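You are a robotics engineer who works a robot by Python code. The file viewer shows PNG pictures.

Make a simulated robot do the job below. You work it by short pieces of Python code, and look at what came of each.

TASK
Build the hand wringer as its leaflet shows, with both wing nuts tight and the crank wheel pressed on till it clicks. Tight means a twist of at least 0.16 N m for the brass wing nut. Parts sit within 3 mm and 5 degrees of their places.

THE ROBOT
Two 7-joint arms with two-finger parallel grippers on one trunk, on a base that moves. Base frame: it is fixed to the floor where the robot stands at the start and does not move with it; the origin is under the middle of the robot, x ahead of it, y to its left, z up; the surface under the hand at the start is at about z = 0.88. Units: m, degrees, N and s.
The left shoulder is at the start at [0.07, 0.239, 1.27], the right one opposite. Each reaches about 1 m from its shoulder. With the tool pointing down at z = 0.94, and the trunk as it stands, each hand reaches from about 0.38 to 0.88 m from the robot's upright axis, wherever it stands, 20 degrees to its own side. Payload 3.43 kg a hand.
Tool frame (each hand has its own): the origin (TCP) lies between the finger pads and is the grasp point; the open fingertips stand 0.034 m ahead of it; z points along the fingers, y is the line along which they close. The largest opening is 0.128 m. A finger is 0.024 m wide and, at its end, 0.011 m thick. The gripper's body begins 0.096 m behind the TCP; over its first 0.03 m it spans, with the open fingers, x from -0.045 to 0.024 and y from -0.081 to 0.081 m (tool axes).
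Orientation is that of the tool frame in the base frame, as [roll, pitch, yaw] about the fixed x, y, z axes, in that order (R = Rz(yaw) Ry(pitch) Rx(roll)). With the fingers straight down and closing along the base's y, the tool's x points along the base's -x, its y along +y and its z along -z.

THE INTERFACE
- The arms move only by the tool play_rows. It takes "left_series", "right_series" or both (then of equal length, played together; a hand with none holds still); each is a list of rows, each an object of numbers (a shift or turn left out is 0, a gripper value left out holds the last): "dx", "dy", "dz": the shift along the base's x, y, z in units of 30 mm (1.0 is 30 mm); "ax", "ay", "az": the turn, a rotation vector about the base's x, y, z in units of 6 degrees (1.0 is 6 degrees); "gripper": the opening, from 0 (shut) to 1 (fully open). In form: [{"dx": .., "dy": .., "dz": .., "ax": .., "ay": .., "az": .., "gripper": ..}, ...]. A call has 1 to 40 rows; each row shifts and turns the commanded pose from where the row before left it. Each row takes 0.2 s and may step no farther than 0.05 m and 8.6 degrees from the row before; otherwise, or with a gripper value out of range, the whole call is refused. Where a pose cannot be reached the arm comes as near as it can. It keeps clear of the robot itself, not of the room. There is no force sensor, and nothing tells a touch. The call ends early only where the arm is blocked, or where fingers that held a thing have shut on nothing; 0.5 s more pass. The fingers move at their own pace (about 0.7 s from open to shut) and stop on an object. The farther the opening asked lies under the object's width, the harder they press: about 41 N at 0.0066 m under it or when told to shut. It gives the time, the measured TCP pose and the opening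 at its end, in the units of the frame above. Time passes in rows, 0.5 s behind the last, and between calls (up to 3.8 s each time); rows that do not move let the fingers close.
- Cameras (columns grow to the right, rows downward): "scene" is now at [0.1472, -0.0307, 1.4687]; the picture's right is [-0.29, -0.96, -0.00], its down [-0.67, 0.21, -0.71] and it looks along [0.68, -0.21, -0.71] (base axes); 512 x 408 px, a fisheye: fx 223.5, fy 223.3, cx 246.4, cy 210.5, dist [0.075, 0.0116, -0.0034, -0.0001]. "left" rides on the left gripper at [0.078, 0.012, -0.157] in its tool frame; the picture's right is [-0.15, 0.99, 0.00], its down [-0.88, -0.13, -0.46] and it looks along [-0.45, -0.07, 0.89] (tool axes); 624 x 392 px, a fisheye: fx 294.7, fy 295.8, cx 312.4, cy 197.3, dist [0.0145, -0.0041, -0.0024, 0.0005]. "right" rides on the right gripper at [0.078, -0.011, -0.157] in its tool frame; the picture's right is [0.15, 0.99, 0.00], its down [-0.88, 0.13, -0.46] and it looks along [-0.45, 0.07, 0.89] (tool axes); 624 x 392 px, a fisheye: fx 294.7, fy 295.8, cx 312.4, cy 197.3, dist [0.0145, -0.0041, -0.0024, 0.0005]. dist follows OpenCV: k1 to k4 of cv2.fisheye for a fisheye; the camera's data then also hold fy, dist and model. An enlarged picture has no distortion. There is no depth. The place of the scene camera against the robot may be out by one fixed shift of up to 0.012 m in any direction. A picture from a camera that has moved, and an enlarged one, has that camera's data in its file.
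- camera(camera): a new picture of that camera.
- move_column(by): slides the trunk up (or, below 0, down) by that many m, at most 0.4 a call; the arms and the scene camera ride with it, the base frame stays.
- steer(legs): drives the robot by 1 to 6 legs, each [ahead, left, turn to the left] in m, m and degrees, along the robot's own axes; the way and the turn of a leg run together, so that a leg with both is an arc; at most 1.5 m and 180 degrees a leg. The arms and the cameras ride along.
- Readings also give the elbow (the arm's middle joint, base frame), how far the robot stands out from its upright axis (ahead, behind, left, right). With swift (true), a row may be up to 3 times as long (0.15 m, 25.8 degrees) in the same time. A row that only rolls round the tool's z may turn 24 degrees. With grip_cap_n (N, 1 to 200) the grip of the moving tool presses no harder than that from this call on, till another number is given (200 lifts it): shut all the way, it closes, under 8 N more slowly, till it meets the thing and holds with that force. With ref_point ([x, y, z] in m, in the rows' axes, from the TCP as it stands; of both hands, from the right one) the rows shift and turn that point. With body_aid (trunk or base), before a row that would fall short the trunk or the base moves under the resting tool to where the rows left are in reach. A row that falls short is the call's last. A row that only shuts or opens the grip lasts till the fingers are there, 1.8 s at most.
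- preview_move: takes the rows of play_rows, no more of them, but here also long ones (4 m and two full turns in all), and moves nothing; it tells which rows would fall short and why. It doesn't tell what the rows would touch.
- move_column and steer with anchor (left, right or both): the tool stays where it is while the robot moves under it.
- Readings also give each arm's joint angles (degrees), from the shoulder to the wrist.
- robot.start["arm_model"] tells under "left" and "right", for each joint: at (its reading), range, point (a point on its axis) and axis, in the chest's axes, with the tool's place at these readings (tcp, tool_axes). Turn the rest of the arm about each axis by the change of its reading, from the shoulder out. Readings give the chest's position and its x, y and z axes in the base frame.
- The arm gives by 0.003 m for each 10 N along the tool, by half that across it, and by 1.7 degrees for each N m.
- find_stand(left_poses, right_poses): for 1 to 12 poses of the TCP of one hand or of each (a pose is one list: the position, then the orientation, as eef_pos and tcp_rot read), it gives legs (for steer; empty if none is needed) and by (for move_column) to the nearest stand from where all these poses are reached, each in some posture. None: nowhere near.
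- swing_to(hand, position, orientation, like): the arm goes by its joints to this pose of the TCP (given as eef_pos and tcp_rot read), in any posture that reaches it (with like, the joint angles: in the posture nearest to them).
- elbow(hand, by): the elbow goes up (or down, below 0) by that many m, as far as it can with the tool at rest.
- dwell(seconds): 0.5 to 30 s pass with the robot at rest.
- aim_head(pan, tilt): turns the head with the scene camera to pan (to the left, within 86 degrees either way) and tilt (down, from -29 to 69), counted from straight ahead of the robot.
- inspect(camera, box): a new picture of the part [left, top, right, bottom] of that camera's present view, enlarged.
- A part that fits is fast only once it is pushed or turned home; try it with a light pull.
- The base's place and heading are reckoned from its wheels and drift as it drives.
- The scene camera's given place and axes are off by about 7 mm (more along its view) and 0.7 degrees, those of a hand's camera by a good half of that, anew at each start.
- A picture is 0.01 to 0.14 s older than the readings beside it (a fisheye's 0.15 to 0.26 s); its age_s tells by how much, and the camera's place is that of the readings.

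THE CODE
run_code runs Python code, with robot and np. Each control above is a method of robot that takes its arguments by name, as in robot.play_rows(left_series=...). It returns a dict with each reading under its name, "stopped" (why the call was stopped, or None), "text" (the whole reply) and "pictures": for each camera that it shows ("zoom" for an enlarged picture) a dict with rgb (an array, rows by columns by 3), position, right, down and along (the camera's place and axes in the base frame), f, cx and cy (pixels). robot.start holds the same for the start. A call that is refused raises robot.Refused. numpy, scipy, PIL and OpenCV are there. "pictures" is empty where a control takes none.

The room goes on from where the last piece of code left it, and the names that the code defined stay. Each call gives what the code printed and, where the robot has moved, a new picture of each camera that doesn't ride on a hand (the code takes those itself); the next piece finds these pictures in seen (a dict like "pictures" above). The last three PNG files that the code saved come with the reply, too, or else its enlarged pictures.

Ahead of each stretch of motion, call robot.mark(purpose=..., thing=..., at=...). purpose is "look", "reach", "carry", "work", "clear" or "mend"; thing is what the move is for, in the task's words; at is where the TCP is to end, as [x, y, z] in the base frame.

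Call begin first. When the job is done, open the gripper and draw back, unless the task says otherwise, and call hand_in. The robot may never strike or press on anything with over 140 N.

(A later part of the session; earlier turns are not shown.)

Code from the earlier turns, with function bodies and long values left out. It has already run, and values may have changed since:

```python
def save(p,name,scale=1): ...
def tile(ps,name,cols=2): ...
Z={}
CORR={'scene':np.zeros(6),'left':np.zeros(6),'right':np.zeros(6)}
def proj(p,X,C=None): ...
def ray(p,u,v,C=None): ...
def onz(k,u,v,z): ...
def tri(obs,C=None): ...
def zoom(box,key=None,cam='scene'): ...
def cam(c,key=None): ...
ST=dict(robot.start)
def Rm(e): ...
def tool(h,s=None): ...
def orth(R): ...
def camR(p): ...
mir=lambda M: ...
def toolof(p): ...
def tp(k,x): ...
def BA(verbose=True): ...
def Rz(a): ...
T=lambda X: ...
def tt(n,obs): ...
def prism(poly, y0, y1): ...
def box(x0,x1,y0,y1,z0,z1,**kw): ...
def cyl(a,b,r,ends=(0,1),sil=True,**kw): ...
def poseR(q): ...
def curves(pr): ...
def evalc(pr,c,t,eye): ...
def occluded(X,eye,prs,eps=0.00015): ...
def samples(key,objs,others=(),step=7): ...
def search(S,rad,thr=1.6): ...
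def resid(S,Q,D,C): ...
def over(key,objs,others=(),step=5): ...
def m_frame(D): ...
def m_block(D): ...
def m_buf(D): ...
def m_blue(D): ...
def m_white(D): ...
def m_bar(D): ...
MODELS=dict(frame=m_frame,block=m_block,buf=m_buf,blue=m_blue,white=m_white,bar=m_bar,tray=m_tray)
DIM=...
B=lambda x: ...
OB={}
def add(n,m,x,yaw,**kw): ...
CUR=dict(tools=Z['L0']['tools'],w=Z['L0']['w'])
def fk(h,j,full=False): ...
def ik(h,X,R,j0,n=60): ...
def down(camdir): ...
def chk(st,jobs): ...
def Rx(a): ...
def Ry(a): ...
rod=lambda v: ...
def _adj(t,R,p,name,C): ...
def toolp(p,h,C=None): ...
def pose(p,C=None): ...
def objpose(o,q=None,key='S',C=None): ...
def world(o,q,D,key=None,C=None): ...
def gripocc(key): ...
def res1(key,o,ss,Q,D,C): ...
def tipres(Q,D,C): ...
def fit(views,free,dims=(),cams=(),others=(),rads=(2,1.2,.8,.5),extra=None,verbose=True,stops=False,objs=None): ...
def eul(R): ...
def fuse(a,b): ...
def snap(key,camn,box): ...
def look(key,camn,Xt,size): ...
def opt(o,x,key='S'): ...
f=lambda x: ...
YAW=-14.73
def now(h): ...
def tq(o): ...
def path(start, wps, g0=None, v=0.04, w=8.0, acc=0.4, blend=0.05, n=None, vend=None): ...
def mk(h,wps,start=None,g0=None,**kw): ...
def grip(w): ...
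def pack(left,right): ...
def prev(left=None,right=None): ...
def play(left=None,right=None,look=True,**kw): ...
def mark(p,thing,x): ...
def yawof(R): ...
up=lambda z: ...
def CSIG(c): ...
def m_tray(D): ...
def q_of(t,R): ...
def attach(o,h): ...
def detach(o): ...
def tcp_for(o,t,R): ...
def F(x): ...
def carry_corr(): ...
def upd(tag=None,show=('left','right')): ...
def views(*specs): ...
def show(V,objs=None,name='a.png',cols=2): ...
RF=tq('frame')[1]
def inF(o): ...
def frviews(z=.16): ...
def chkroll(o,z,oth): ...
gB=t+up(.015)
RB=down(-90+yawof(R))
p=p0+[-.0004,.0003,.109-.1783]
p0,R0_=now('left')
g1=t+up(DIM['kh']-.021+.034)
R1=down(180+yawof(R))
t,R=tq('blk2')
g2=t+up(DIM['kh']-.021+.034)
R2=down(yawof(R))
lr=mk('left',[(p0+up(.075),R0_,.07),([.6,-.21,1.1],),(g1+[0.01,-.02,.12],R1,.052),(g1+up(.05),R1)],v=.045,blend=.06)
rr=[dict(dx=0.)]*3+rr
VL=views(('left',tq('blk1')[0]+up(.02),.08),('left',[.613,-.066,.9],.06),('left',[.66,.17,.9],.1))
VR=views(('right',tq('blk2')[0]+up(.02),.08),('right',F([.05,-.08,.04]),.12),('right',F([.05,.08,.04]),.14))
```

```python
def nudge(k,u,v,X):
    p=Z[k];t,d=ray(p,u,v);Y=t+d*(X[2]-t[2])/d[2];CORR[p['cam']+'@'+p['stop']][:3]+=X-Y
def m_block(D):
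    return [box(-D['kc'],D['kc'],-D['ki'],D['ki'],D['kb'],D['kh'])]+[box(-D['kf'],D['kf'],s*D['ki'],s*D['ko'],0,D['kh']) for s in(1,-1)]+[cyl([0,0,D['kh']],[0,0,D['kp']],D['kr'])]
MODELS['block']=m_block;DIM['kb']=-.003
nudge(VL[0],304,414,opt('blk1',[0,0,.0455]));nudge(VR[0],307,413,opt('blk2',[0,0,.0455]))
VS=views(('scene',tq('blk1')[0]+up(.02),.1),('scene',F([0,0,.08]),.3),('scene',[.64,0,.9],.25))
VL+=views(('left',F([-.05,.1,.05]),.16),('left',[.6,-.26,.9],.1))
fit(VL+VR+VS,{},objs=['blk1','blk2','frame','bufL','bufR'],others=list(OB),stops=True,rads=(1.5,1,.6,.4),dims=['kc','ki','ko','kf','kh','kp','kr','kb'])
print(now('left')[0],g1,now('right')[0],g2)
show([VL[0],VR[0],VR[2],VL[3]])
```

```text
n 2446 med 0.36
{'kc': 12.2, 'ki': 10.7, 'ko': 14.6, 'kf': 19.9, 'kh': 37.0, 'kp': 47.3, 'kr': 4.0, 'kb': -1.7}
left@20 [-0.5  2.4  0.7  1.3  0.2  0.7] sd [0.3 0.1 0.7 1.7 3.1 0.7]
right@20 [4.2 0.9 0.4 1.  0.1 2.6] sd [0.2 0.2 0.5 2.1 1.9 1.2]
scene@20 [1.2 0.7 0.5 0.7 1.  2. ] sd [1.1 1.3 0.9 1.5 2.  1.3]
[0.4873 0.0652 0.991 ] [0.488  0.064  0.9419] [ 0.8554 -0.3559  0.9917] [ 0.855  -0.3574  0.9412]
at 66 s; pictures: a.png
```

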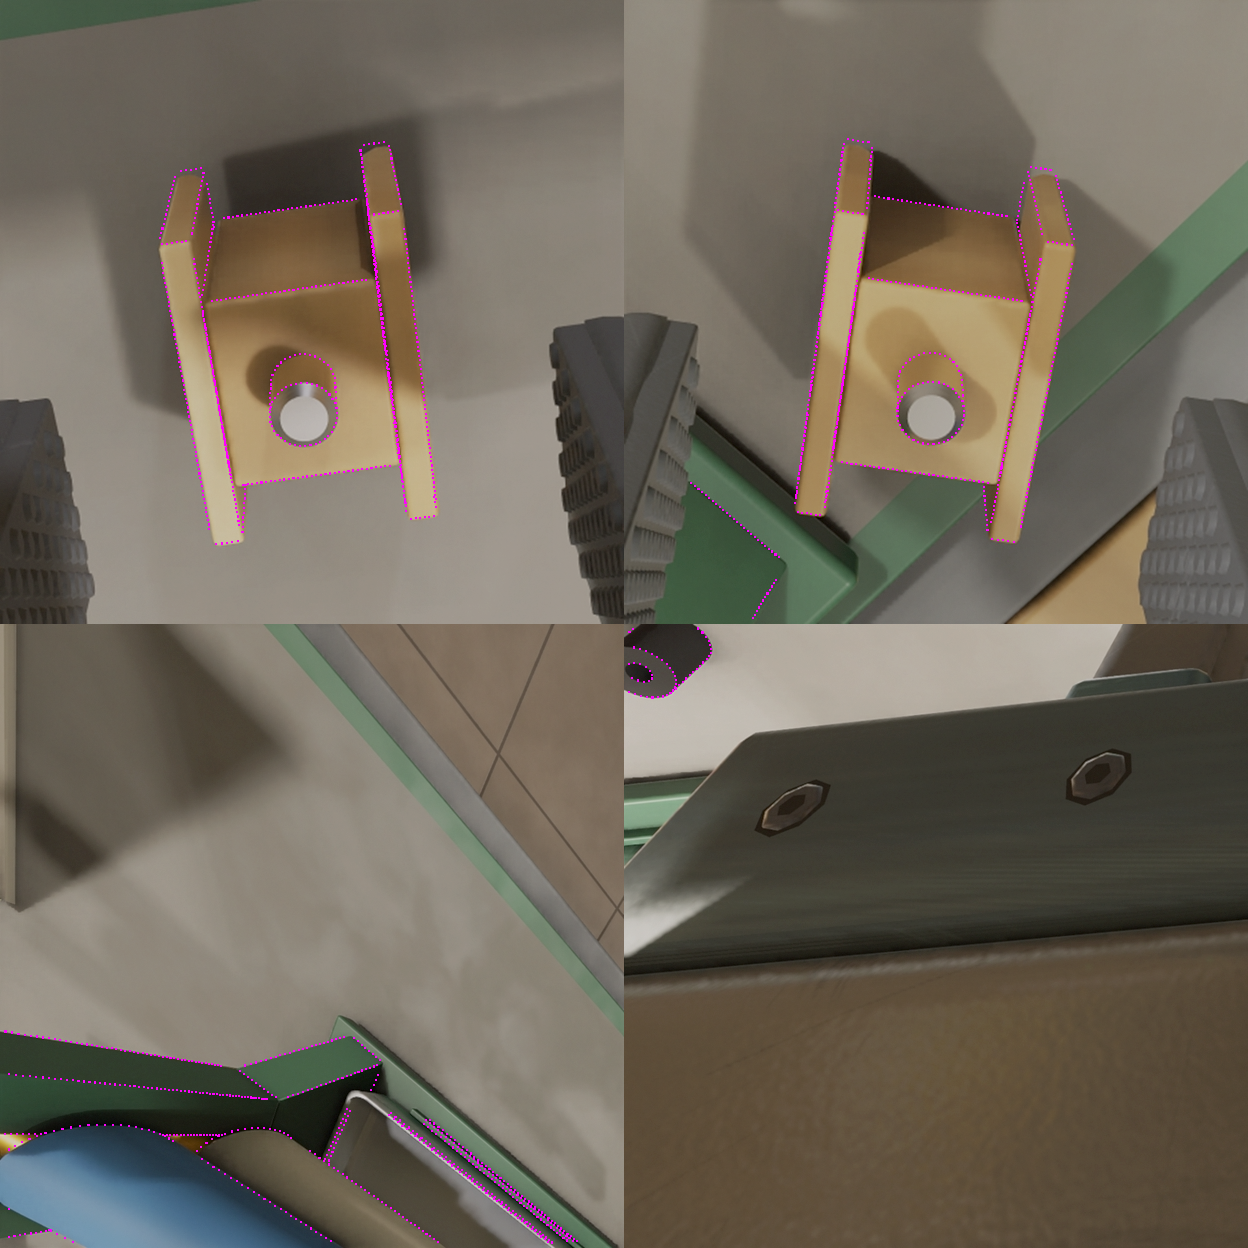

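```python
play(mk('left',[(g1+up(.035),R1),(g1,R1)],v=.03,vend=.012,n=6)+grip(0),mk('right',[(g2+up(.035),R2),(g2,R2)],v=.03,vend=.012,n=6)+grip(0))
VL=views(('left',tq('blk1')[0]+up(.025),.07))
VR=views(('right',tq('blk2')[0]+up(.025),.07))
attach('blk1','left');attach('blk2','right')
for o in('blk1','blk2'): OB[o]['sg']=[.002,.002,.002,.3,1,.5];OB[o]['q'][1]=0
fit(VL+VR,{'blk1':range(6),'blk2':range(6)},rads=(2,1.5,1,.6,.4))
show(VL+VR)
```

```text
t 68.6 stopped: None chest [0.0548, -0.1512, 1.2705]
stop 21 left cam: [0.49   0.0608 0.9414] [-179.92   -0.2   179.48] read: [0.4874 0.0613 0.9426] [-179.7    -0.3   179.43] w 0.028 [80.8, 47.1, -97.6, 138.6, -104.9, 85.1, -87.7]
stop 21 right cam: [ 0.8519 -0.3593  0.9396] [-179.73    0.3    35.19] read: [ 0.8529 -0.3596  0.9413] [-179.9     0.2    35.33] w 0.028 [90.0, 23.6, -107.3, 59.0, -80.7, 75.3, -1.3]
n 926 med 0.72
blk1 [-0.0001 -0.0001  0.0494] [-0.    0.6  -0.47] sd [0.29 0.12 0.64 0.2  0.31 0.25]
blk2 [-0.0002  0.0002  0.0481] [0.07 0.1  0.14] sd [0.28 0.14 0.62 0.22 0.29 0.24]
at 69 s; pictures: scene, a.png
```

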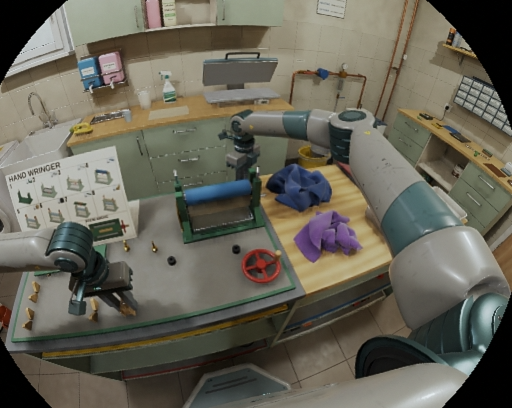

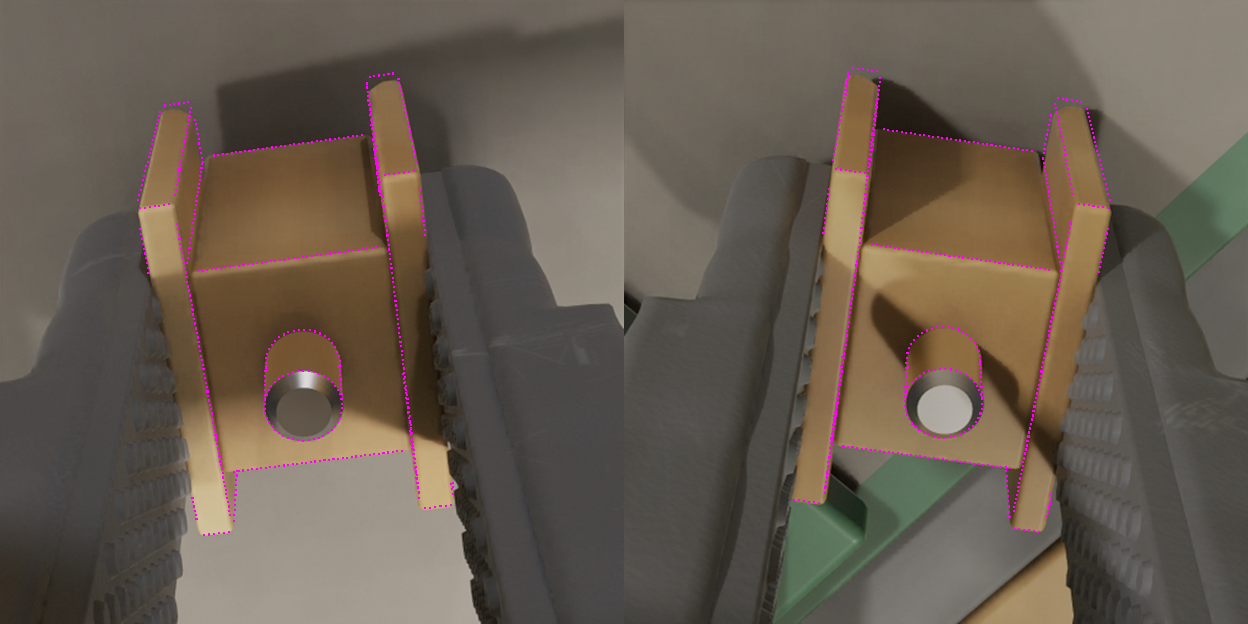

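```python
pl,Rl=tcp_for('blk1',F([0,.115,.165]),RF@Rz(180));pr,Rr=tcp_for('blk2',F([0,-.115,.165]),RF)
a,_=now('left');b,_=now('right')
mark('carry','bearing blocks',pl-up(.039))
lr=mk('left',[(a+[.005,0,.06],),(pl+[-.08,.04,.035],Rl),(pl+up(.032),Rl),(pl,Rl)],v=.04,vend=.012)
rr=mk('right',[([b[0],b[1],pr[2]+.035],),(pr+up(.032),Rr),(pr,Rr)],v=.04,vend=.012,blend=.035,n=len(lr))
rr=mk('right',[(b+up(.05),now('right')[1]),([b[0],b[1],pr[2]+.035],),(pr+up(.032),Rr),(pr,Rr)],v=.04,vend=.012,blend=.035,n=len(lr))
prev(lr,rr);play(lr,rr)
CORR['left@'+CUR['stop']]=CORR['left@18'].copy()
def chkblk(z=.16,rads=(3,2,1.2,.8,.5)):
    V=views(('left',F([-.01,.115,z]),.09),('right',F([.01,-.115,z]),.09),('scene',F([0,.115,z]),.14),('scene',F([0,-.115,z]),.14),('left',F([-.04,.1,.05]),.16),('right',F([.04,-.1,.05]),.16),('left',F([0,-.115,z-.02]),.1),('right',F([0,.115,z-.02]),.1),('scene',F([0,0,.05]),.3))
    fit(V,{},objs=['frame','blue','white'],others=list(OB),stops=True,rads=rads)
    return V
V=chkblk();print(inF('blk1'),inF('blk2'))
show(V[:4]+V[6:8],cols=3)
```

```text
30 30 left hand would fall short: row 12, 13, 14, 15, 16, 17, 18, 19, 20, 21, 22, 23, 24, 25, 26, 27 (row 12: joint 7 at its end (1 is at the shoulder); short by 0.006 m and 4.0 degrees; another posture of the arm reaches the last pose; with body_aid the robot looks for a place from which the rows are in reach)
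t 71.9 stopped: None chest [0.0555, -0.1505, 1.2673]
stop 22 left cam: [0.5496 0.0088 1.0506] [-179.58    0.08   97.85] read: [0.549  0.0087 1.0521] [-179.5     0.1    97.83] w 0.028 [80.4, 37.1, -74.3, 128.3, -89.7, 102.4, -171.7]
stop 22 right cam: [ 0.8517 -0.3588  1.0939] [179.78   0.38  21.69] read: [ 0.8534 -0.3594  1.0955] [179.8    0.4   21.73] w 0.028 [102.8, 23.9, -106.6, 60.2, -74.4, 86.3, 12.1]
n 2018 med 0.43
left@22 [ 1.5  1.5  0.9 -0.  -1.   0.5] sd [0.9 1.1 1.4 3.8 3.4 3.3]
right@22 [ 3.8  1.7 -0.8  1.4 -0.2  2.7] sd [0.3 0.5 0.3 1.9 1.3 1.4]
scene@22 [ 0.8  1.2 -0.1 -0.5  0.7  2.3] sd [1.  1.1 1.  1.2 1.8 1.5]
(array([-192.9,  254.4,  102.5]), array([ -0.28,   0.24, -82.36])) (array([ 112.5, -112.8,  145.5]), array([-0.3 ,  0.24, 22.03]))
at 72 s; pictures: scene, a.png
```

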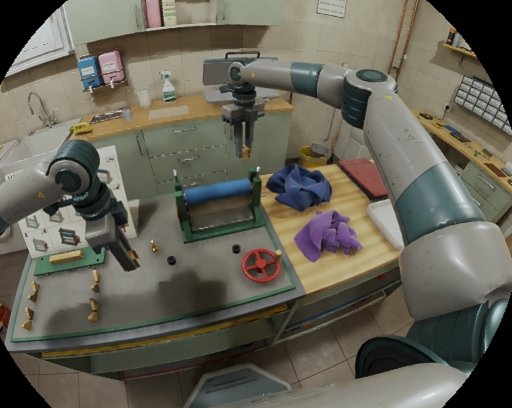

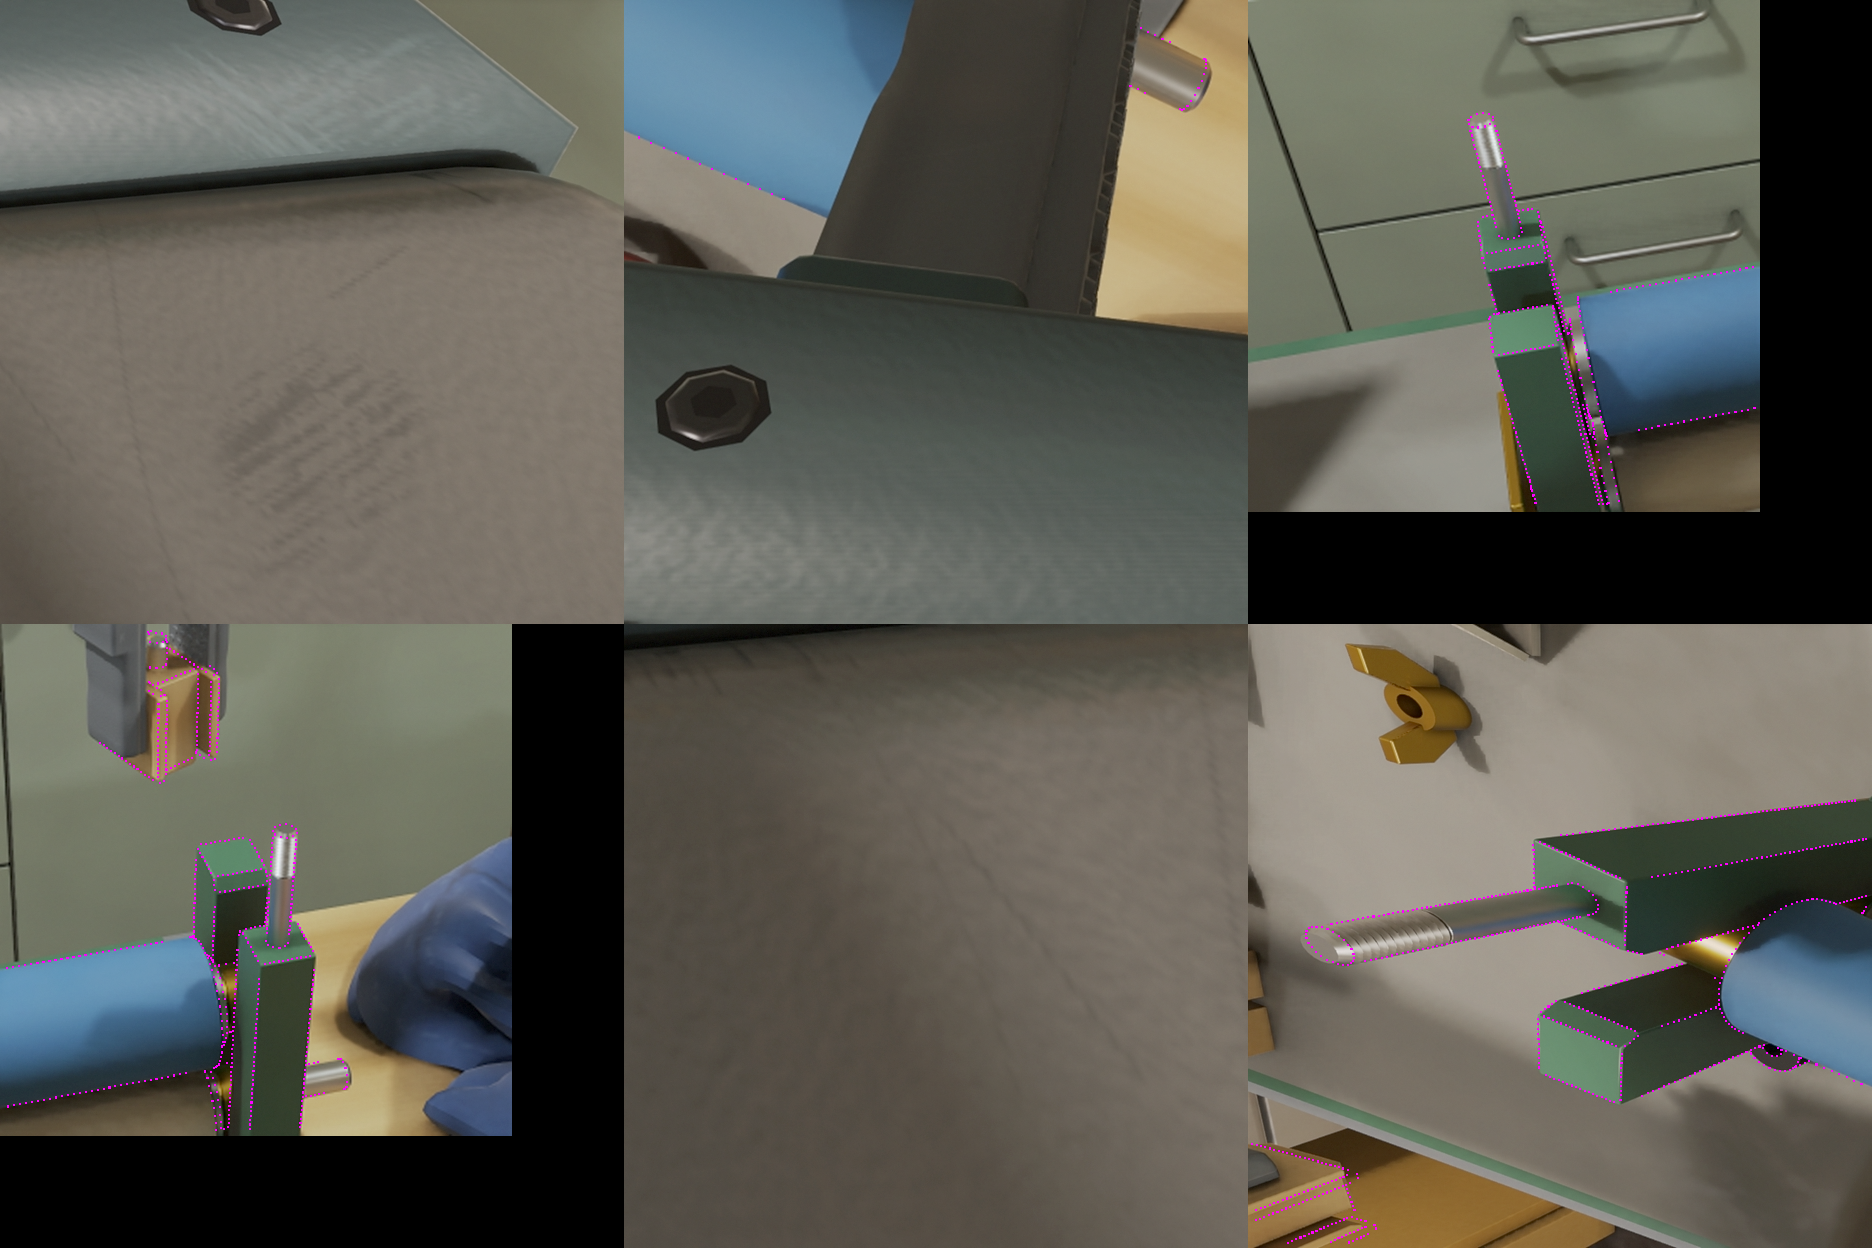

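```python
def go(left=None,right=None,**kw):
    tx=robot.preview_move(**pack(left,right))['text'];print(len(left or []),len(right or []),tx[:400])
    assert tx.startswith('every row')
    return play(left,right,**kw)
print(ST['text'][-600:])
pl,Rl=tcp_for('blk1',F([0,.115,.165]),RF);pr,Rr=tcp_for('blk2',F([0,-.115,.165]),RF)
print(pl,eul(Rz(YAW)@Rl),pr,eul(Rz(YAW)@Rr))
mark('mend','bearing blocks',pl+up(.02))
lr=mk('left',[(pl+[-.08,.04,.04],),(pl+[-.008,0,.03],Rl)],v=.04)
rr=mk('right',[(pr+[.09,0,.04],),(pr+[.008,0,.03],Rr)],v=.04,blend=.035,n=len(lr))
go(lr,rr)
V=chkblk(.17);print(inF('blk1'),inF('blk2'))
show(V[:4])
```

```text
646, 1.0955]
right_tcp_rot: [179.8, 0.4, 7.0]
right_gripper_width: 0.028
right_joint angles: [102.8, 23.9, -106.6, 60.2, -74.4, 86.3, 12.1]
right_elbow: [0.4024, -0.6403, 1.3485]
left joints allow a turn about the tool's z of: [0.0, -340.0]
right joints allow a turn about the tool's z of: [170.0, -180.0]
trunk travel left (down, up): [-0.749, 0.191]
robot x, y, heading: [0.0486, -0.1529, -15.4]
stands out: [0.86, 0.299, 0.549, 0.467]
chest position: [0.0555, -0.1505, 1.2673]
chest axes: [[0.9658, -0.2592, -0.0046], [0.2592, 0.9658, -0.0002], [0.0045, -0.001, 1.0]]
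head pan, tilt: [-17.1, 44.6]
[ 0.7425 -0.129   1.1147] [-179.88    0.32 -179.77] [ 0.7432 -0.3591  1.1135] [-179.83    0.13   -0.17]
13 13 every row is in reach
t 75.7 stopped: None chest [0.0545, -0.1518, 1.2674]
stop 23 left cam: [ 0.7345 -0.1314  1.1429] [-179.68    0.42 -179.94] read: [ 0.7335 -0.1297  1.1441] [-179.8     0.4  -179.97] w 0.028 [96.6, 13.1, -82.2, 81.5, -85.5, 99.6, -110.5]
stop 23 right cam: [ 0.7472 -0.3633  1.1419] [-179.69    0.16   -0.4 ] read: [ 0.7474 -0.3641  1.1439] [-179.8     0.1    -0.27] w 0.028 [112.2, 35.5, -108.3, 88.3, -72.0, 85.5, 49.2]
n 3492 med 0.46
left@23 [ 0.7  1.8 -0.4 -0.4 -3.1  1. ] sd [0.1 0.1 0.2 0.9 0.7 0.5]
right@23 [ 3.5  0.7 -0.2  1.7  2.4  3.3] sd [0.2 0.2 0.3 1.1 0.8 0.5]
scene@23 [ 0.2  1.5  0.4 -0.5  0.7  2.2] sd [1.  1.2 1.  1.3 1.8 1.5]
(array([ -8.1, 115.3, 193.5]), array([-0.12, -0.27, -0.13])) (array([   7.1, -117.9,  194.2]), array([0.14, 0.16, 0.02]))
at 76 s; pictures: scene, a.png
```

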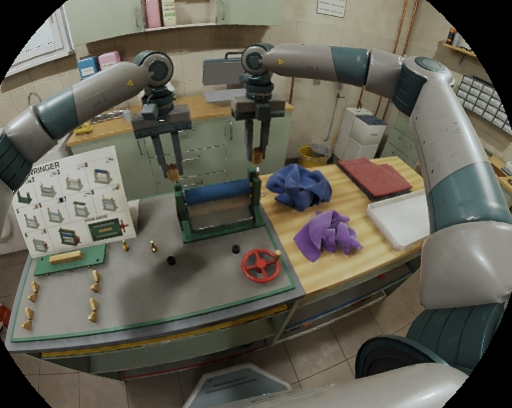

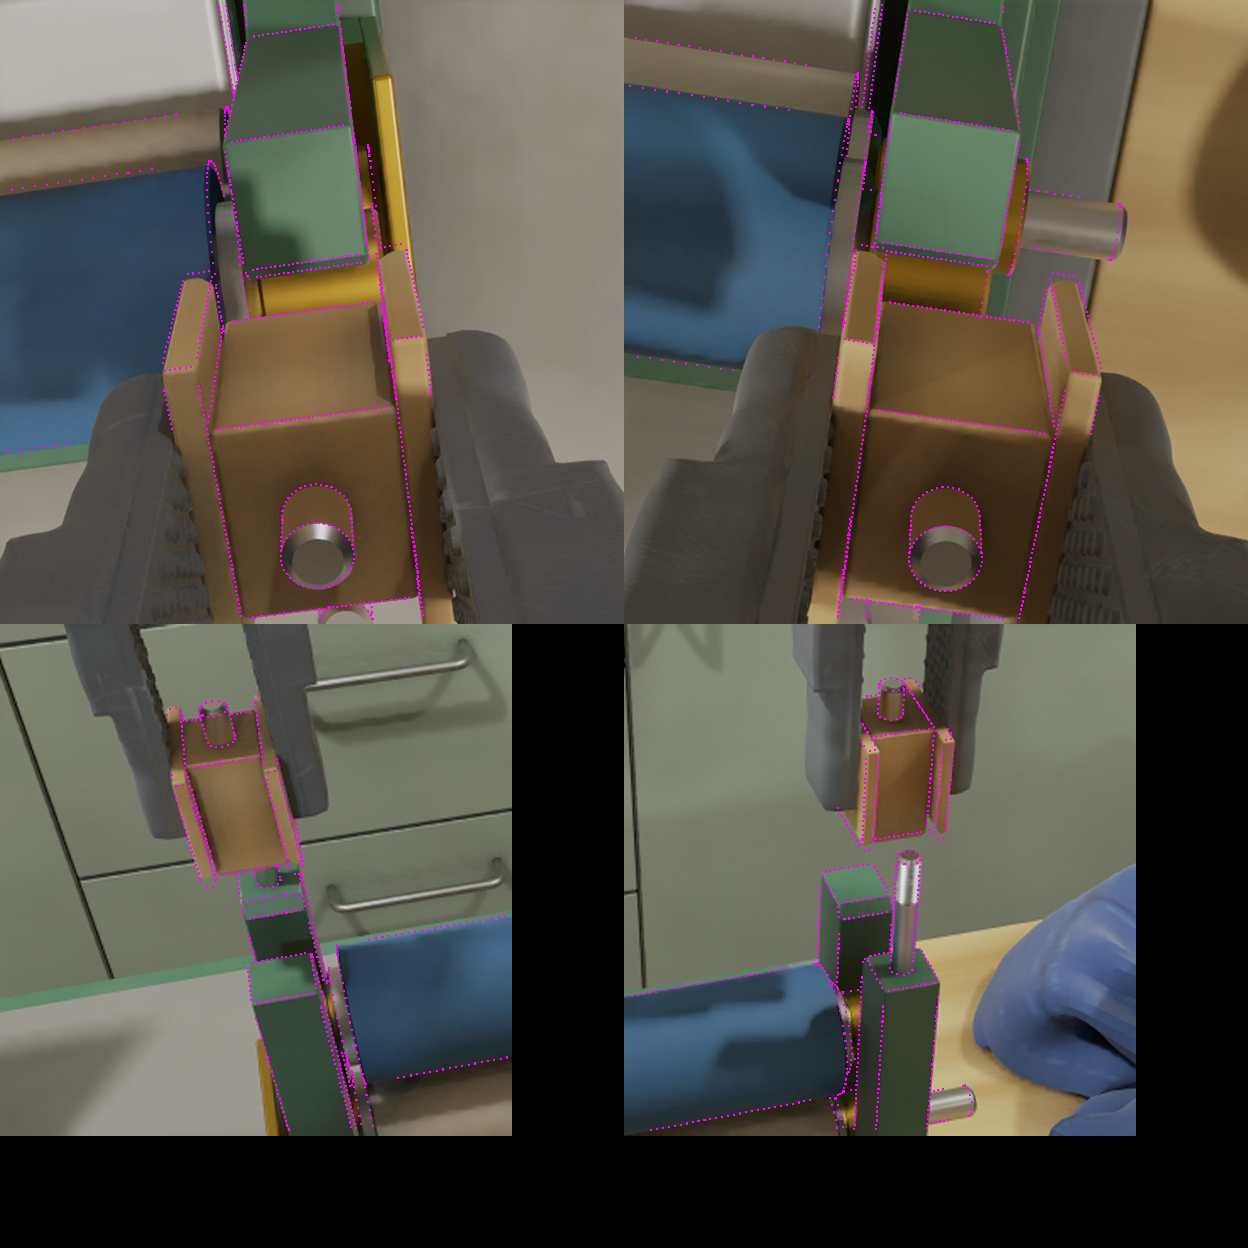

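```python
def shift_to(o,x):
    return now(OB[o]['held'])[0]+F(x)-tq(o)[0]
pl=shift_to('blk1',[0,.1151,.160]);pr=shift_to('blk2',[0,-.1151,.160])
mark('carry','bearing blocks',pl-up(.035))
go(mk('left',[(pl+up(.015),),(pl,)],v=.012),mk('right',[(pr+up(.015),),(pr,)],v=.012))
V=chkblk(.165,rads=(2,1.2,.8,.5));print(inF('blk1'),inF('blk2'))
show(V[:4])
```

```text
6 6 every row is in reach
t 77.5 stopped: None chest [0.0545, -0.1518, 1.2674]
stop 24 left cam: [ 0.7426 -0.1302  1.1099] [-179.75    0.51 -179.85] read: [ 0.7419 -0.1298  1.1109] [-179.8     0.4  -179.97] w 0.028 [94.1, 13.0, -83.5, 80.8, -87.8, 97.4, -111.6]
stop 24 right cam: [ 0.7417 -0.3599  1.1095] [-179.69    0.15   -0.25] read: [ 0.7404 -0.3611  1.1097] [-179.8     0.1    -0.27] w 0.028 [109.8, 36.2, -109.0, 91.1, -74.2, 82.7, 51.2]
n 3374 med 0.48
left@24 [ 0.4  2.3 -0.  -1.2 -2.   0.3] sd [0.1 0.1 0.2 0.8 0.8 0.5]
right@24 [3.2 0.7 0.5 0.1 2.9 3. ] sd [0.1 0.1 0.2 0.9 0.8 0.5]
scene@24 [ 0.2  1.5  0.1 -0.7  0.3  1.9] sd [1.  1.2 1.  1.3 1.8 1.6]
(array([ -0.3, 116.2, 160.6]), array([-0.14, -0.26, -0.12])) (array([   0.6, -114.9,  161.6]), array([0.05, 0.16, 0.08]))
at 77 s; pictures: scene, a.png
```

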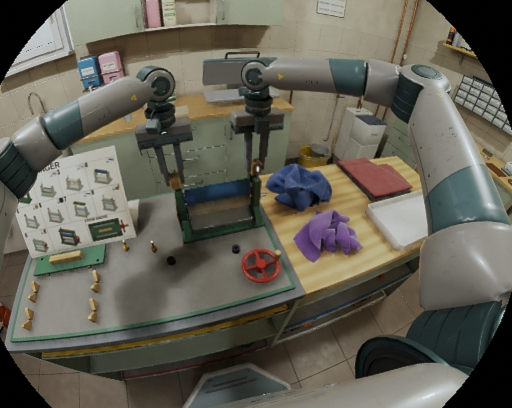

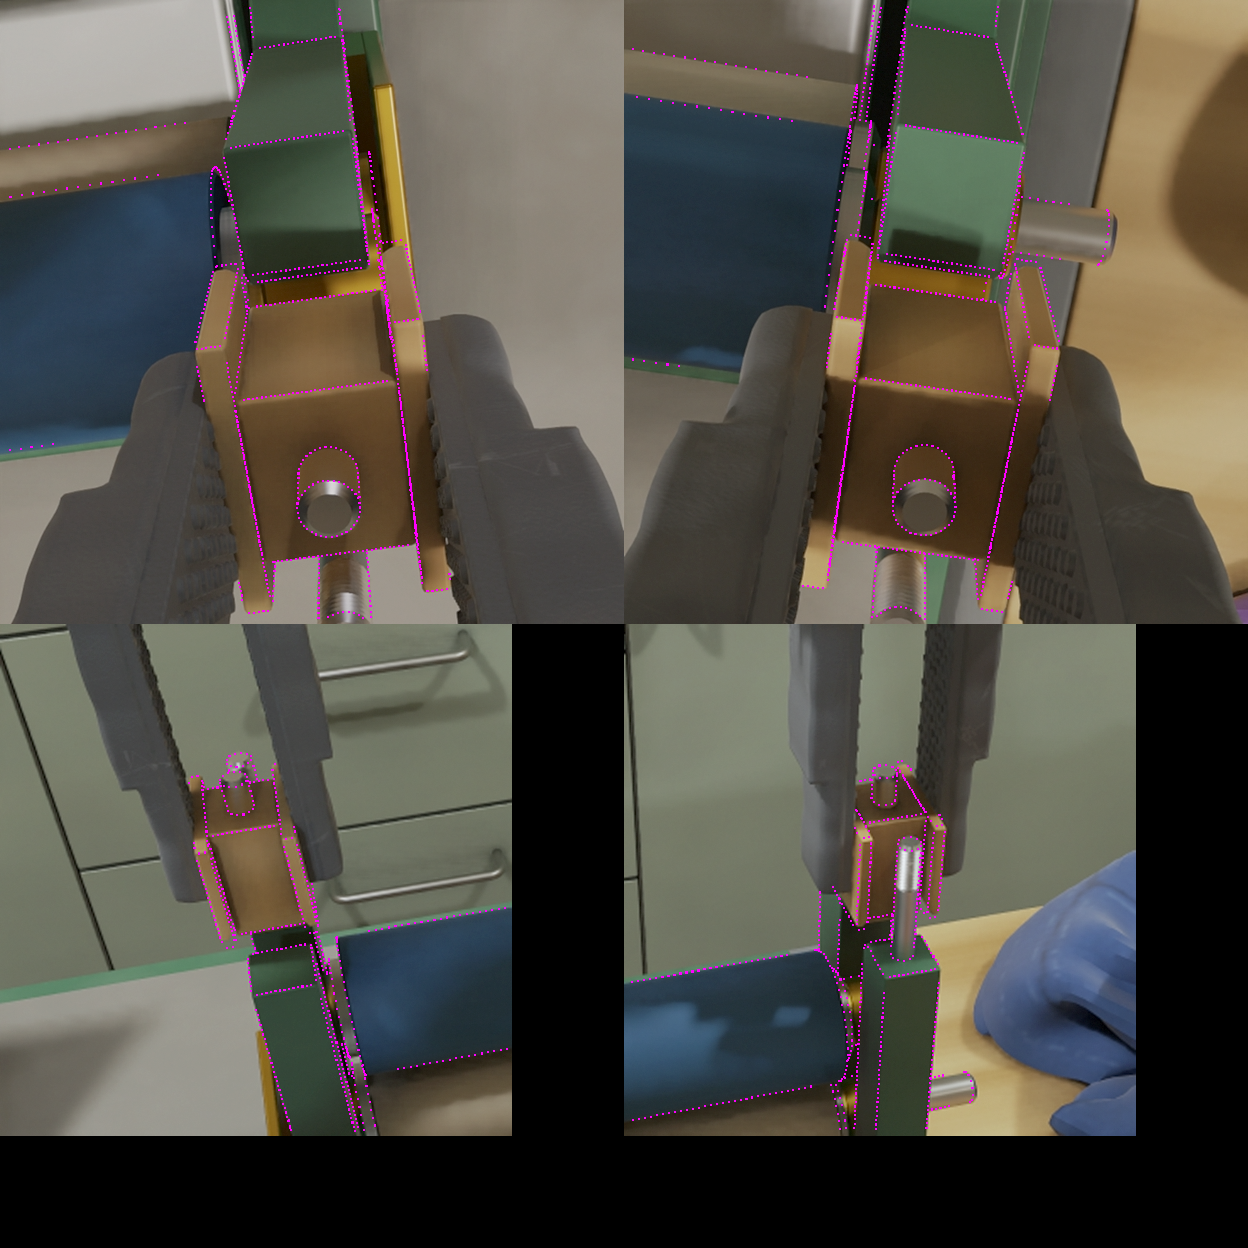

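```python
pl=shift_to('blk1',[0,.1151,.1235]);pr=shift_to('blk2',[0,-.1151,.1235])
go(mk('left',[(pl+up(.034),),(pl,)],v=.007),mk('right',[(pr+up(.034),),(pr,)],v=.007))
V=chkblk(.15,rads=(2,1.2,.8,.5));print(inF('blk1'),inF('blk2'))
fit(V,{'blk1':range(6),'blk2':range(6)},others=list(OB),rads=(2,1.2,.8,.5));print(inF('blk1'),inF('blk2'))
show(V[:4]+V[6:8],cols=3)
```

```text
8 8 every row is in reach
t 79.7 stopped: None chest [0.0538, -0.152, 1.2687]
stop 25 left cam: [ 0.7423 -0.1324  1.0746] [ 179.99    0.23 -179.94] read: [ 0.7424 -0.1314  1.0756] [-180.      0.3  -179.97] w 0.028 [91.4, 13.0, -84.9, 81.0, -89.8, 95.3, -111.6]
stop 25 right cam: [ 0.7393 -0.3604  1.0743] [179.98  -0.04  -0.34] read: [ 0.7402 -0.3598  1.0744] [180.    -0.1   -0.27] w 0.028 [106.9, 36.3, -109.8, 92.1, -76.9, 80.0, 52.3]
n 3388 med 0.52
left@25 [ 0.3  3.5  0.1 -5.6 -5.2  2.8] sd [0.1 0.1 0.2 0.8 0.8 0.5]
right@25 [3.2 0.5 0.6 2.  2.4 3.6] sd [0.1 0.1 0.2 0.9 0.8 0.5]
scene@25 [ 0.   1.2 -0.4 -0.3 -0.7  1.9] sd [1.  1.2 1.  1.3 1.8 1.6]
(array([ -0.5, 115.5, 125.5]), array([-0.11, -0.31, -0.02])) (array([  -0.4, -114.7,  126.5]), array([-0.1 , -0.04,  0.07]))
n 1348 med 0.53
blk1 [-0.0002 -0.0001  0.0492] [-0.05  0.34 -0.72] sd [0.19 0.12 0.13 0.19 0.3  0.2 ]
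blk2 [-0.0002  0.0002  0.0489] [ 0.19 -0.31  0.26] sd [0.17 0.13 0.12 0.21 0.28 0.21]
(array([ -0.4, 115.4, 125.7]), array([-0.15, -0.57, -0.27])) (array([  -0.4, -114.8,  125.7]), array([ 0.02, -0.45,  0.19]))
at 80 s; pictures: scene, a.png
```

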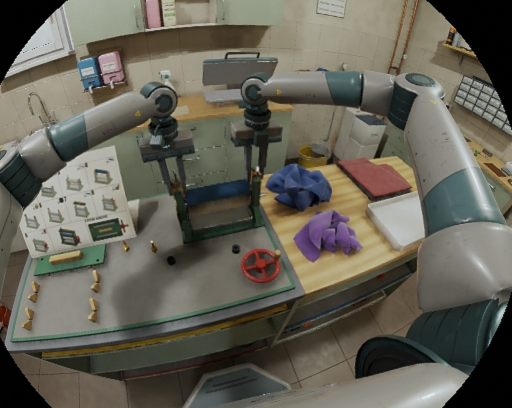

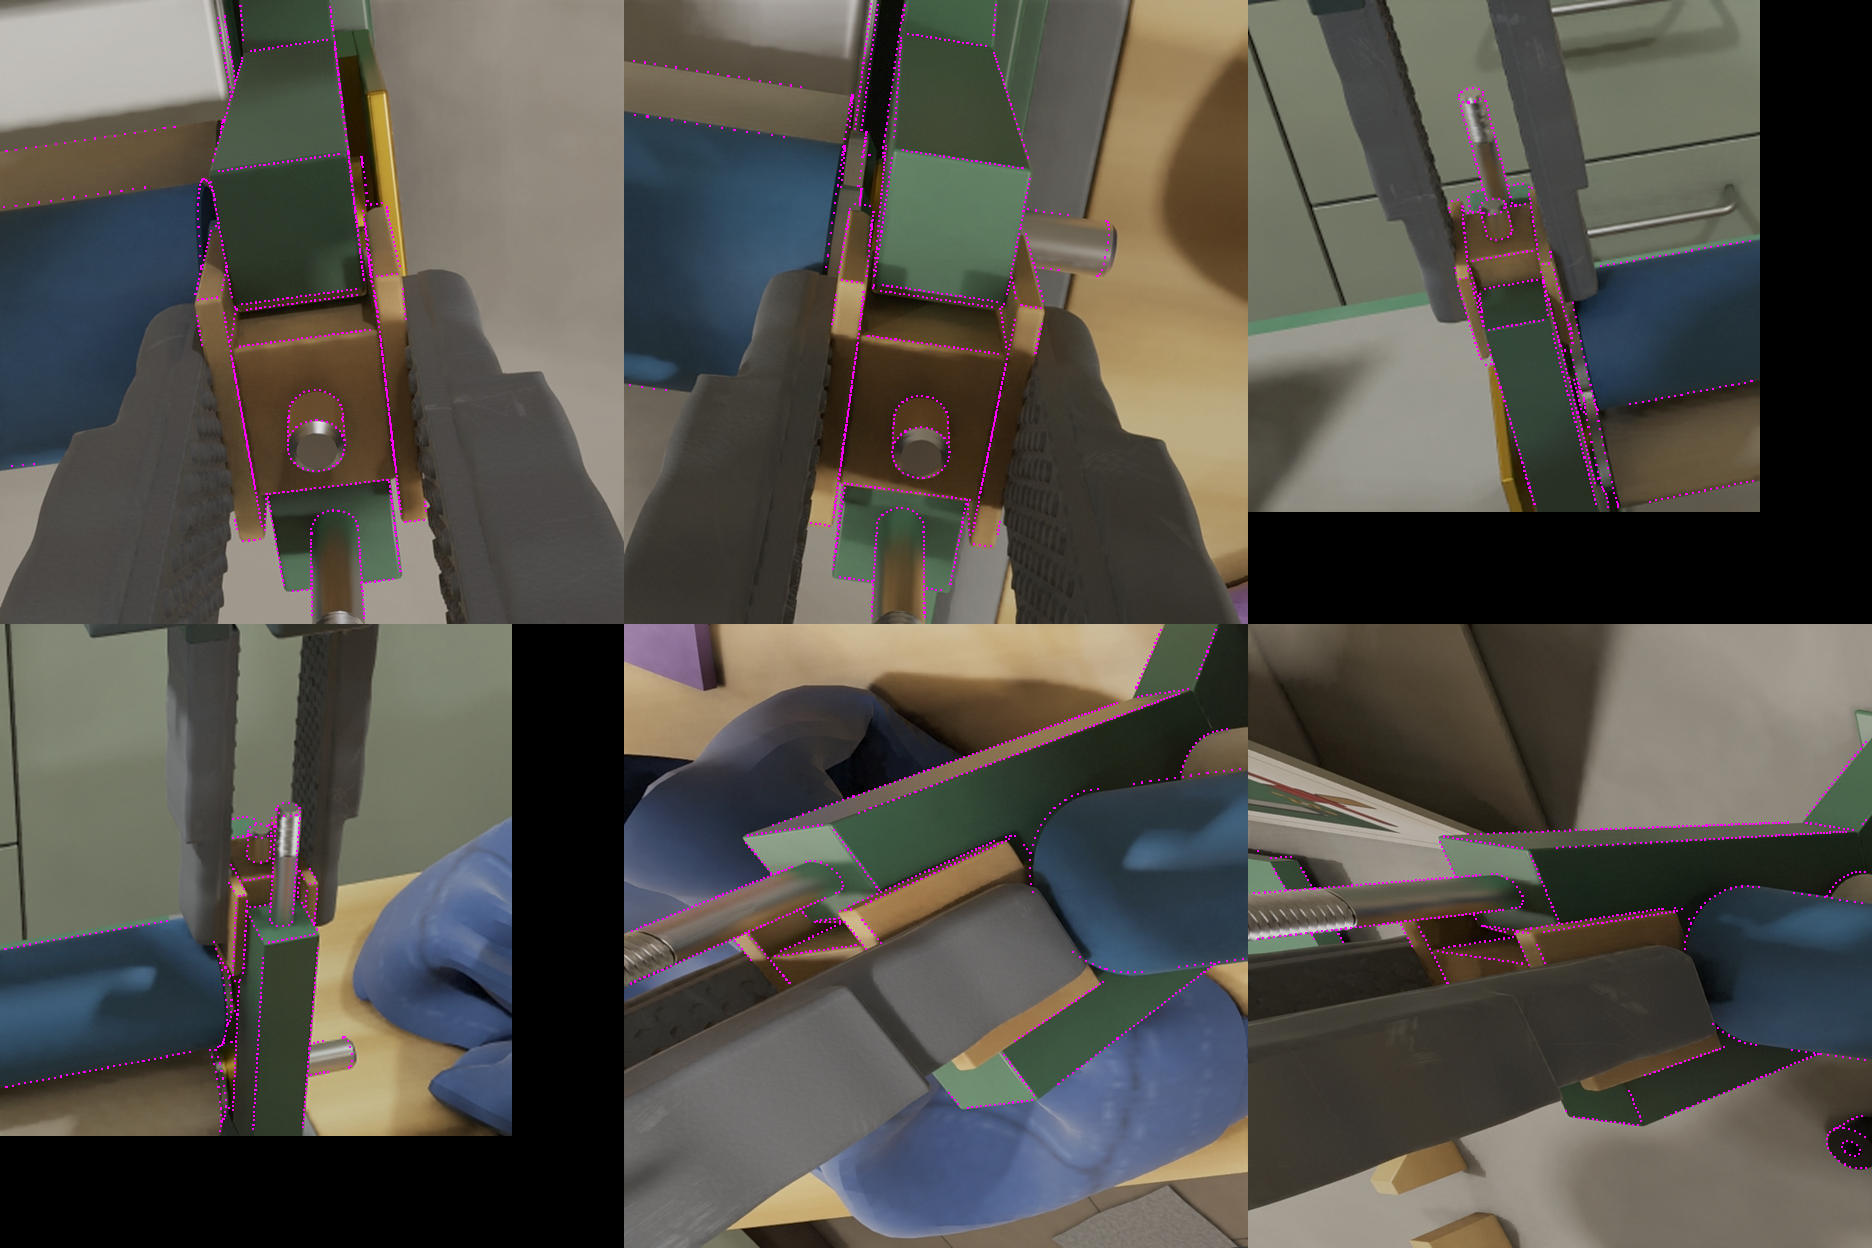

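```python
detach('blk1');detach('blk2')
a,Ra=now('left');b,Rb=now('right')
gl=tq('bufL')[0]+up(.0035+.034);gr=tq('bufR')[0]+up(.0035+.034)
mark('clear','bearing blocks',a+up(.07))
play(grip(.046),grip(.046),look=False)
mark('reach','rubber buffers',gl)
lr=mk('left',[(a+up(.085),Ra),([gl[0],gl[1],1.15],down(180)),(gl+up(.04),down(180))],v=.04,blend=.045)
rr=mk('right',[(b+up(.085),Rb),([gr[0],gr[1]-.01,1.15],down(0)),(gr+up(.04),down(0))],v=.04,blend=.045)
go(lr,rr)
V=views(('left',tq('bufL')[0]+up(.01),.06),('right',tq('bufR')[0]+up(.01),.06),('left',tq('bufR')[0]+up(.01),.06),('right',tq('bufL')[0]+up(.01),.06),('left',F([-.06,.1,.02]),.12),('right',F([-.06,-.1,.02]),.12),('right',F([-.06,.1,.02]),.12),('scene',F([0,-.115,.15]),.14),('scene',F([0,.115,.15]),.14))
show(V[:2]+V[4:],cols=4)
```

```text
t 80.7 stopped: None chest [0.055, -0.1512, 1.2682]
12 13 every row is in reach
t 83.8 stopped: None chest [0.0553, -0.1515, 1.2661]
stop 26 left cam: [ 0.6146 -0.0679  0.9642] [ 179.72   -0.37 -179.89] read: [ 0.6134 -0.0691  0.965 ] [ 179.8    -0.5  -179.97] w 0.0461 [82.2, 26.1, -90.2, 111.6, -97.8, 89.5, -94.1]
stop 26 right cam: [ 0.5984 -0.2625  0.9624] [-179.88   -0.01   -0.43] read: [ 0.6004 -0.2626  0.9643] [-179.9     0.     -0.27] w 0.0461 [101.7, 31.1, -116.2, 118.0, -90.7, 67.6, 84.8]
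at 84 s; pictures: scene
```

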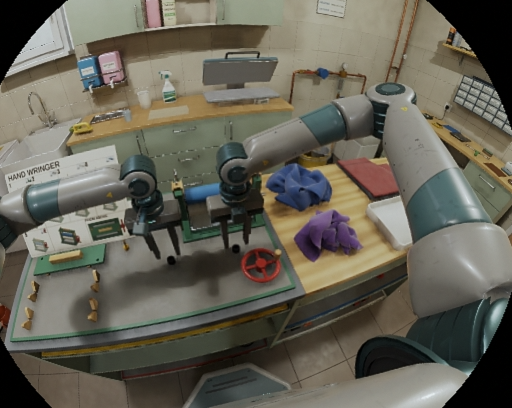

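```python
fit(V[:7],{},objs=['frame','bufL','bufR'],others=list(OB),stops=True,rads=(3,2,1.2,.8,.5))
print(now('left')[0],gl,now('right')[0],gr)
show(V[:4])
```

```text
n 1066 med 0.48
left@26 [ 0.5  3.  -0.3 -0.5 -1.4 -0.3] sd [0.3 0.2 0.6 3.2 2.8 1.2]
right@26 [2.6 1.  0.9 1.1 2.7 1.9] sd [0.1 0.1 0.2 1.2 1.  0.3]
[ 0.6137 -0.0655  0.9643] [ 0.6131 -0.066   0.9263] [ 0.6017 -0.261   0.9642] [ 0.6027 -0.2611  0.9264]
at 84 s; pictures: a.png
```

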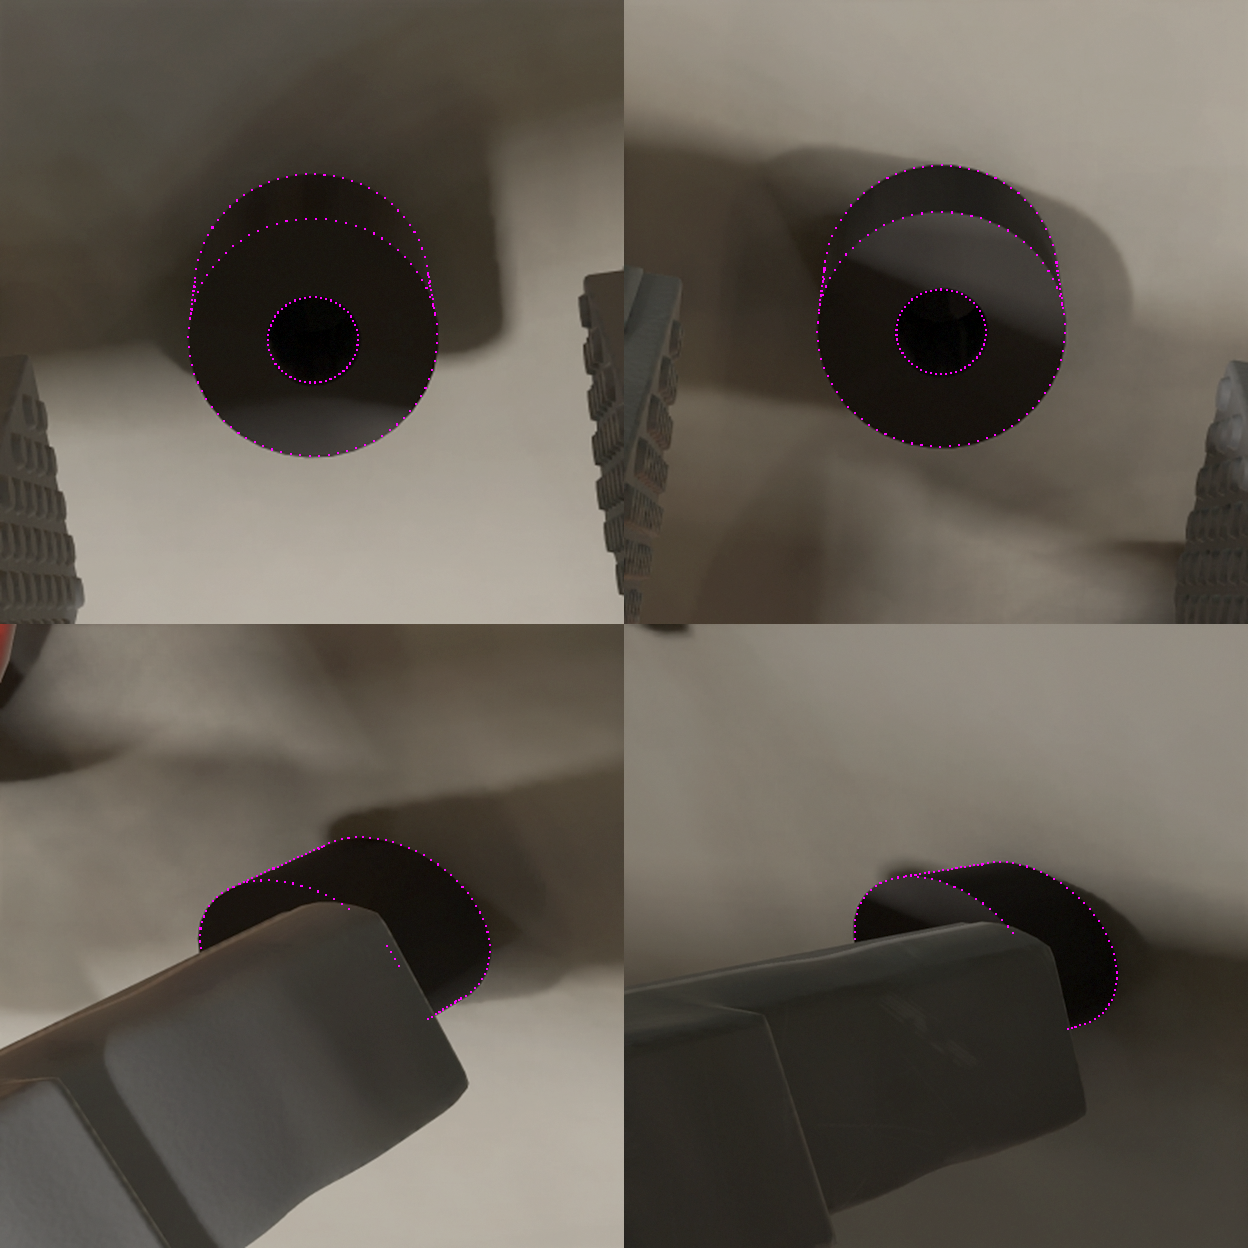

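```python
gl[2]=gr[2]=.9255
go(mk('left',[(gl,)],v=.02,vend=.01)+grip(0),mk('right',[(gr,)],v=.02,vend=.01)+grip(0))
V=views(('left',tq('bufL')[0]+up(.01),.05),('right',tq('bufR')[0]+up(.01),.05))
attach('bufL','left');attach('bufR','right')
for o in('bufL','bufR'): OB[o]['sg']=[.002,.002,.001,.3,1,.5];OB[o]['q'][1]=0
fit(V,{'bufL':range(3),'bufR':range(3)},rads=(2,1.5,1,.6,.4))
assert all(.02<w<.025 for w in CUR['w'].values())
def to(o,x): return now(OB[o]['held'])[0]+np.array(x)-tq(o)[0]
pinL=T(opt('blk1',[0,0,DIM['kp']]));pinR=T(opt('blk2',[0,0,DIM['kp']]))
pl=to('bufL',pinL+up(.012));pr=to('bufR',pinR+up(.012));a,_=now('left');b,_=now('right')
mark('carry','rubber buffers',pl-up(.022))
lr=mk('left',[([a[0],a[1],pl[2]+.035],),(pl+up(.035),),(pl,)],v=.04,vend=.012)
rr=mk('right',[([b[0],b[1]-.015,pr[2]+.05],),(pr+up(.05),),(pr,)],v=.04,vend=.012)
lr=mk('left',[([a[0],a[1],pl[2]+.035],),(pl+up(.035),),(pl,)],v=.04,vend=.012,n=len(rr))
go(lr,rr)
def chkbuf(z=.175,rads=(3,2,1.2,.8,.5)):
    V=views(('left',F([-.005,.115,z]),.075),('right',F([.005,-.115,z]),.075),('scene',F([0,.115,z]),.12),('scene',F([0,-.115,z]),.12),('left',F([-.04,.1,.05]),.16),('right',F([.04,-.1,.05]),.16),('left',F([0,-.115,z-.02]),.1),('right',F([0,.115,z-.02]),.1),('scene',F([0,0,.05]),.3))
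    fit(V,{},objs=['frame','blue','white'],others=list(OB),stops=True,rads=rads,verbose=False)
    fit(V,{'blk1':range(6),'blk2':range(6),'bufL':range(3),'bufR':range(3)},others=list(OB),rads=(1.5,1,.6,.4))
    for b,k in(('bufL','blk1'),('bufR','blk2')): print(k,inF(k),b,inF(b),'rel pin',((tq(b)[0]-T(opt(k,[0,0,DIM['kp']])))*1000).round(1))
    return V
V=chkbuf();show(V[:4])
```

```text
7 7 every row is in reach
t 86.3 stopped: None chest [0.0529, -0.1499, 1.2664]
stop 27 left cam: [ 0.6129 -0.0688  0.9257] [ 179.77   -0.21 -179.93] read: [ 0.6123 -0.0695  0.9259] [ 179.8    -0.3  -179.97] w 0.0227 [78.9, 25.9, -92.2, 110.4, -101.7, 87.1, -94.7]
stop 27 right cam: [ 0.6007 -0.2622  0.9248] [-179.92   -0.11   -0.27] read: [ 0.6008 -0.2634  0.9259] [180.     0.    -0.17] w 0.0219 [97.7, 30.3, -117.5, 116.3, -94.9, 65.9, 85.4]
n 266 med 1.35
bufL [-0.0009 -0.0003  0.0363] [0. 0. 0.] sd [0.37 0.15 0.83]
bufR [-0.0002  0.0001  0.0369] [0. 0. 0.] sd [0.36 0.18 0.84]
15 15 every row is in reach
t 90.9 stopped: None chest [0.0538, -0.1521, 1.2686]
stop 28 left cam: [ 0.7441 -0.133   1.1216] [179.6   -0.25 179.99] read: [ 0.7441 -0.1315  1.1214] [179.6   -0.5  179.93] w 0.0227 [95.1, 12.2, -83.5, 79.0, -86.5, 98.6, -112.3]
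stop 28 right cam: [ 0.7402 -0.3583  1.1197] [-179.8    -0.26   -0.23] read: [ 0.7413 -0.3583  1.1213] [-179.8    -0.1    -0.17] w 0.0219 [110.4, 36.2, -108.3, 91.1, -74.0, 83.6, 51.4]
n 1819 med 0.57
blk1 [ 0.7426 -0.1289  1.0261] [ -0.13  -0.51 -14.96] sd [0.19 0.14 0.12 0.18 0.33 0.23]
blk2 [ 0.7424 -0.3586  1.0261] [  0.04  -0.23 -14.55] sd [0.18 0.16 0.12 0.21 0.32 0.24]
bufL [-0.0008 -0.0002  0.0357] [0. 0. 0.] sd [0.11 0.13 0.2 ]
bufR [-0.0003  0.0001  0.0372] [0. 0. 0.] sd [0.1  0.15 0.2 ]
blk1 (array([ -0.3, 115.3, 125.8]), array([-0.13, -0.51, -0.23])) bufL (array([  0.4, 114.7, 185.2]), array([ 0.1 , -0.02, 15.1 ])) rel pin [ 1.1 -0.7 12.1]
blk2 (array([  -0.5, -114.5,  125.7]), array([ 0.04, -0.23,  0.19])) bufR (array([   0.6, -113.8,  183.5]), array([ 0.09, -0.15, 15.04])) rel pin [ 1.3  0.7 10.5]
at 91 s; pictures: scene, a.png
```

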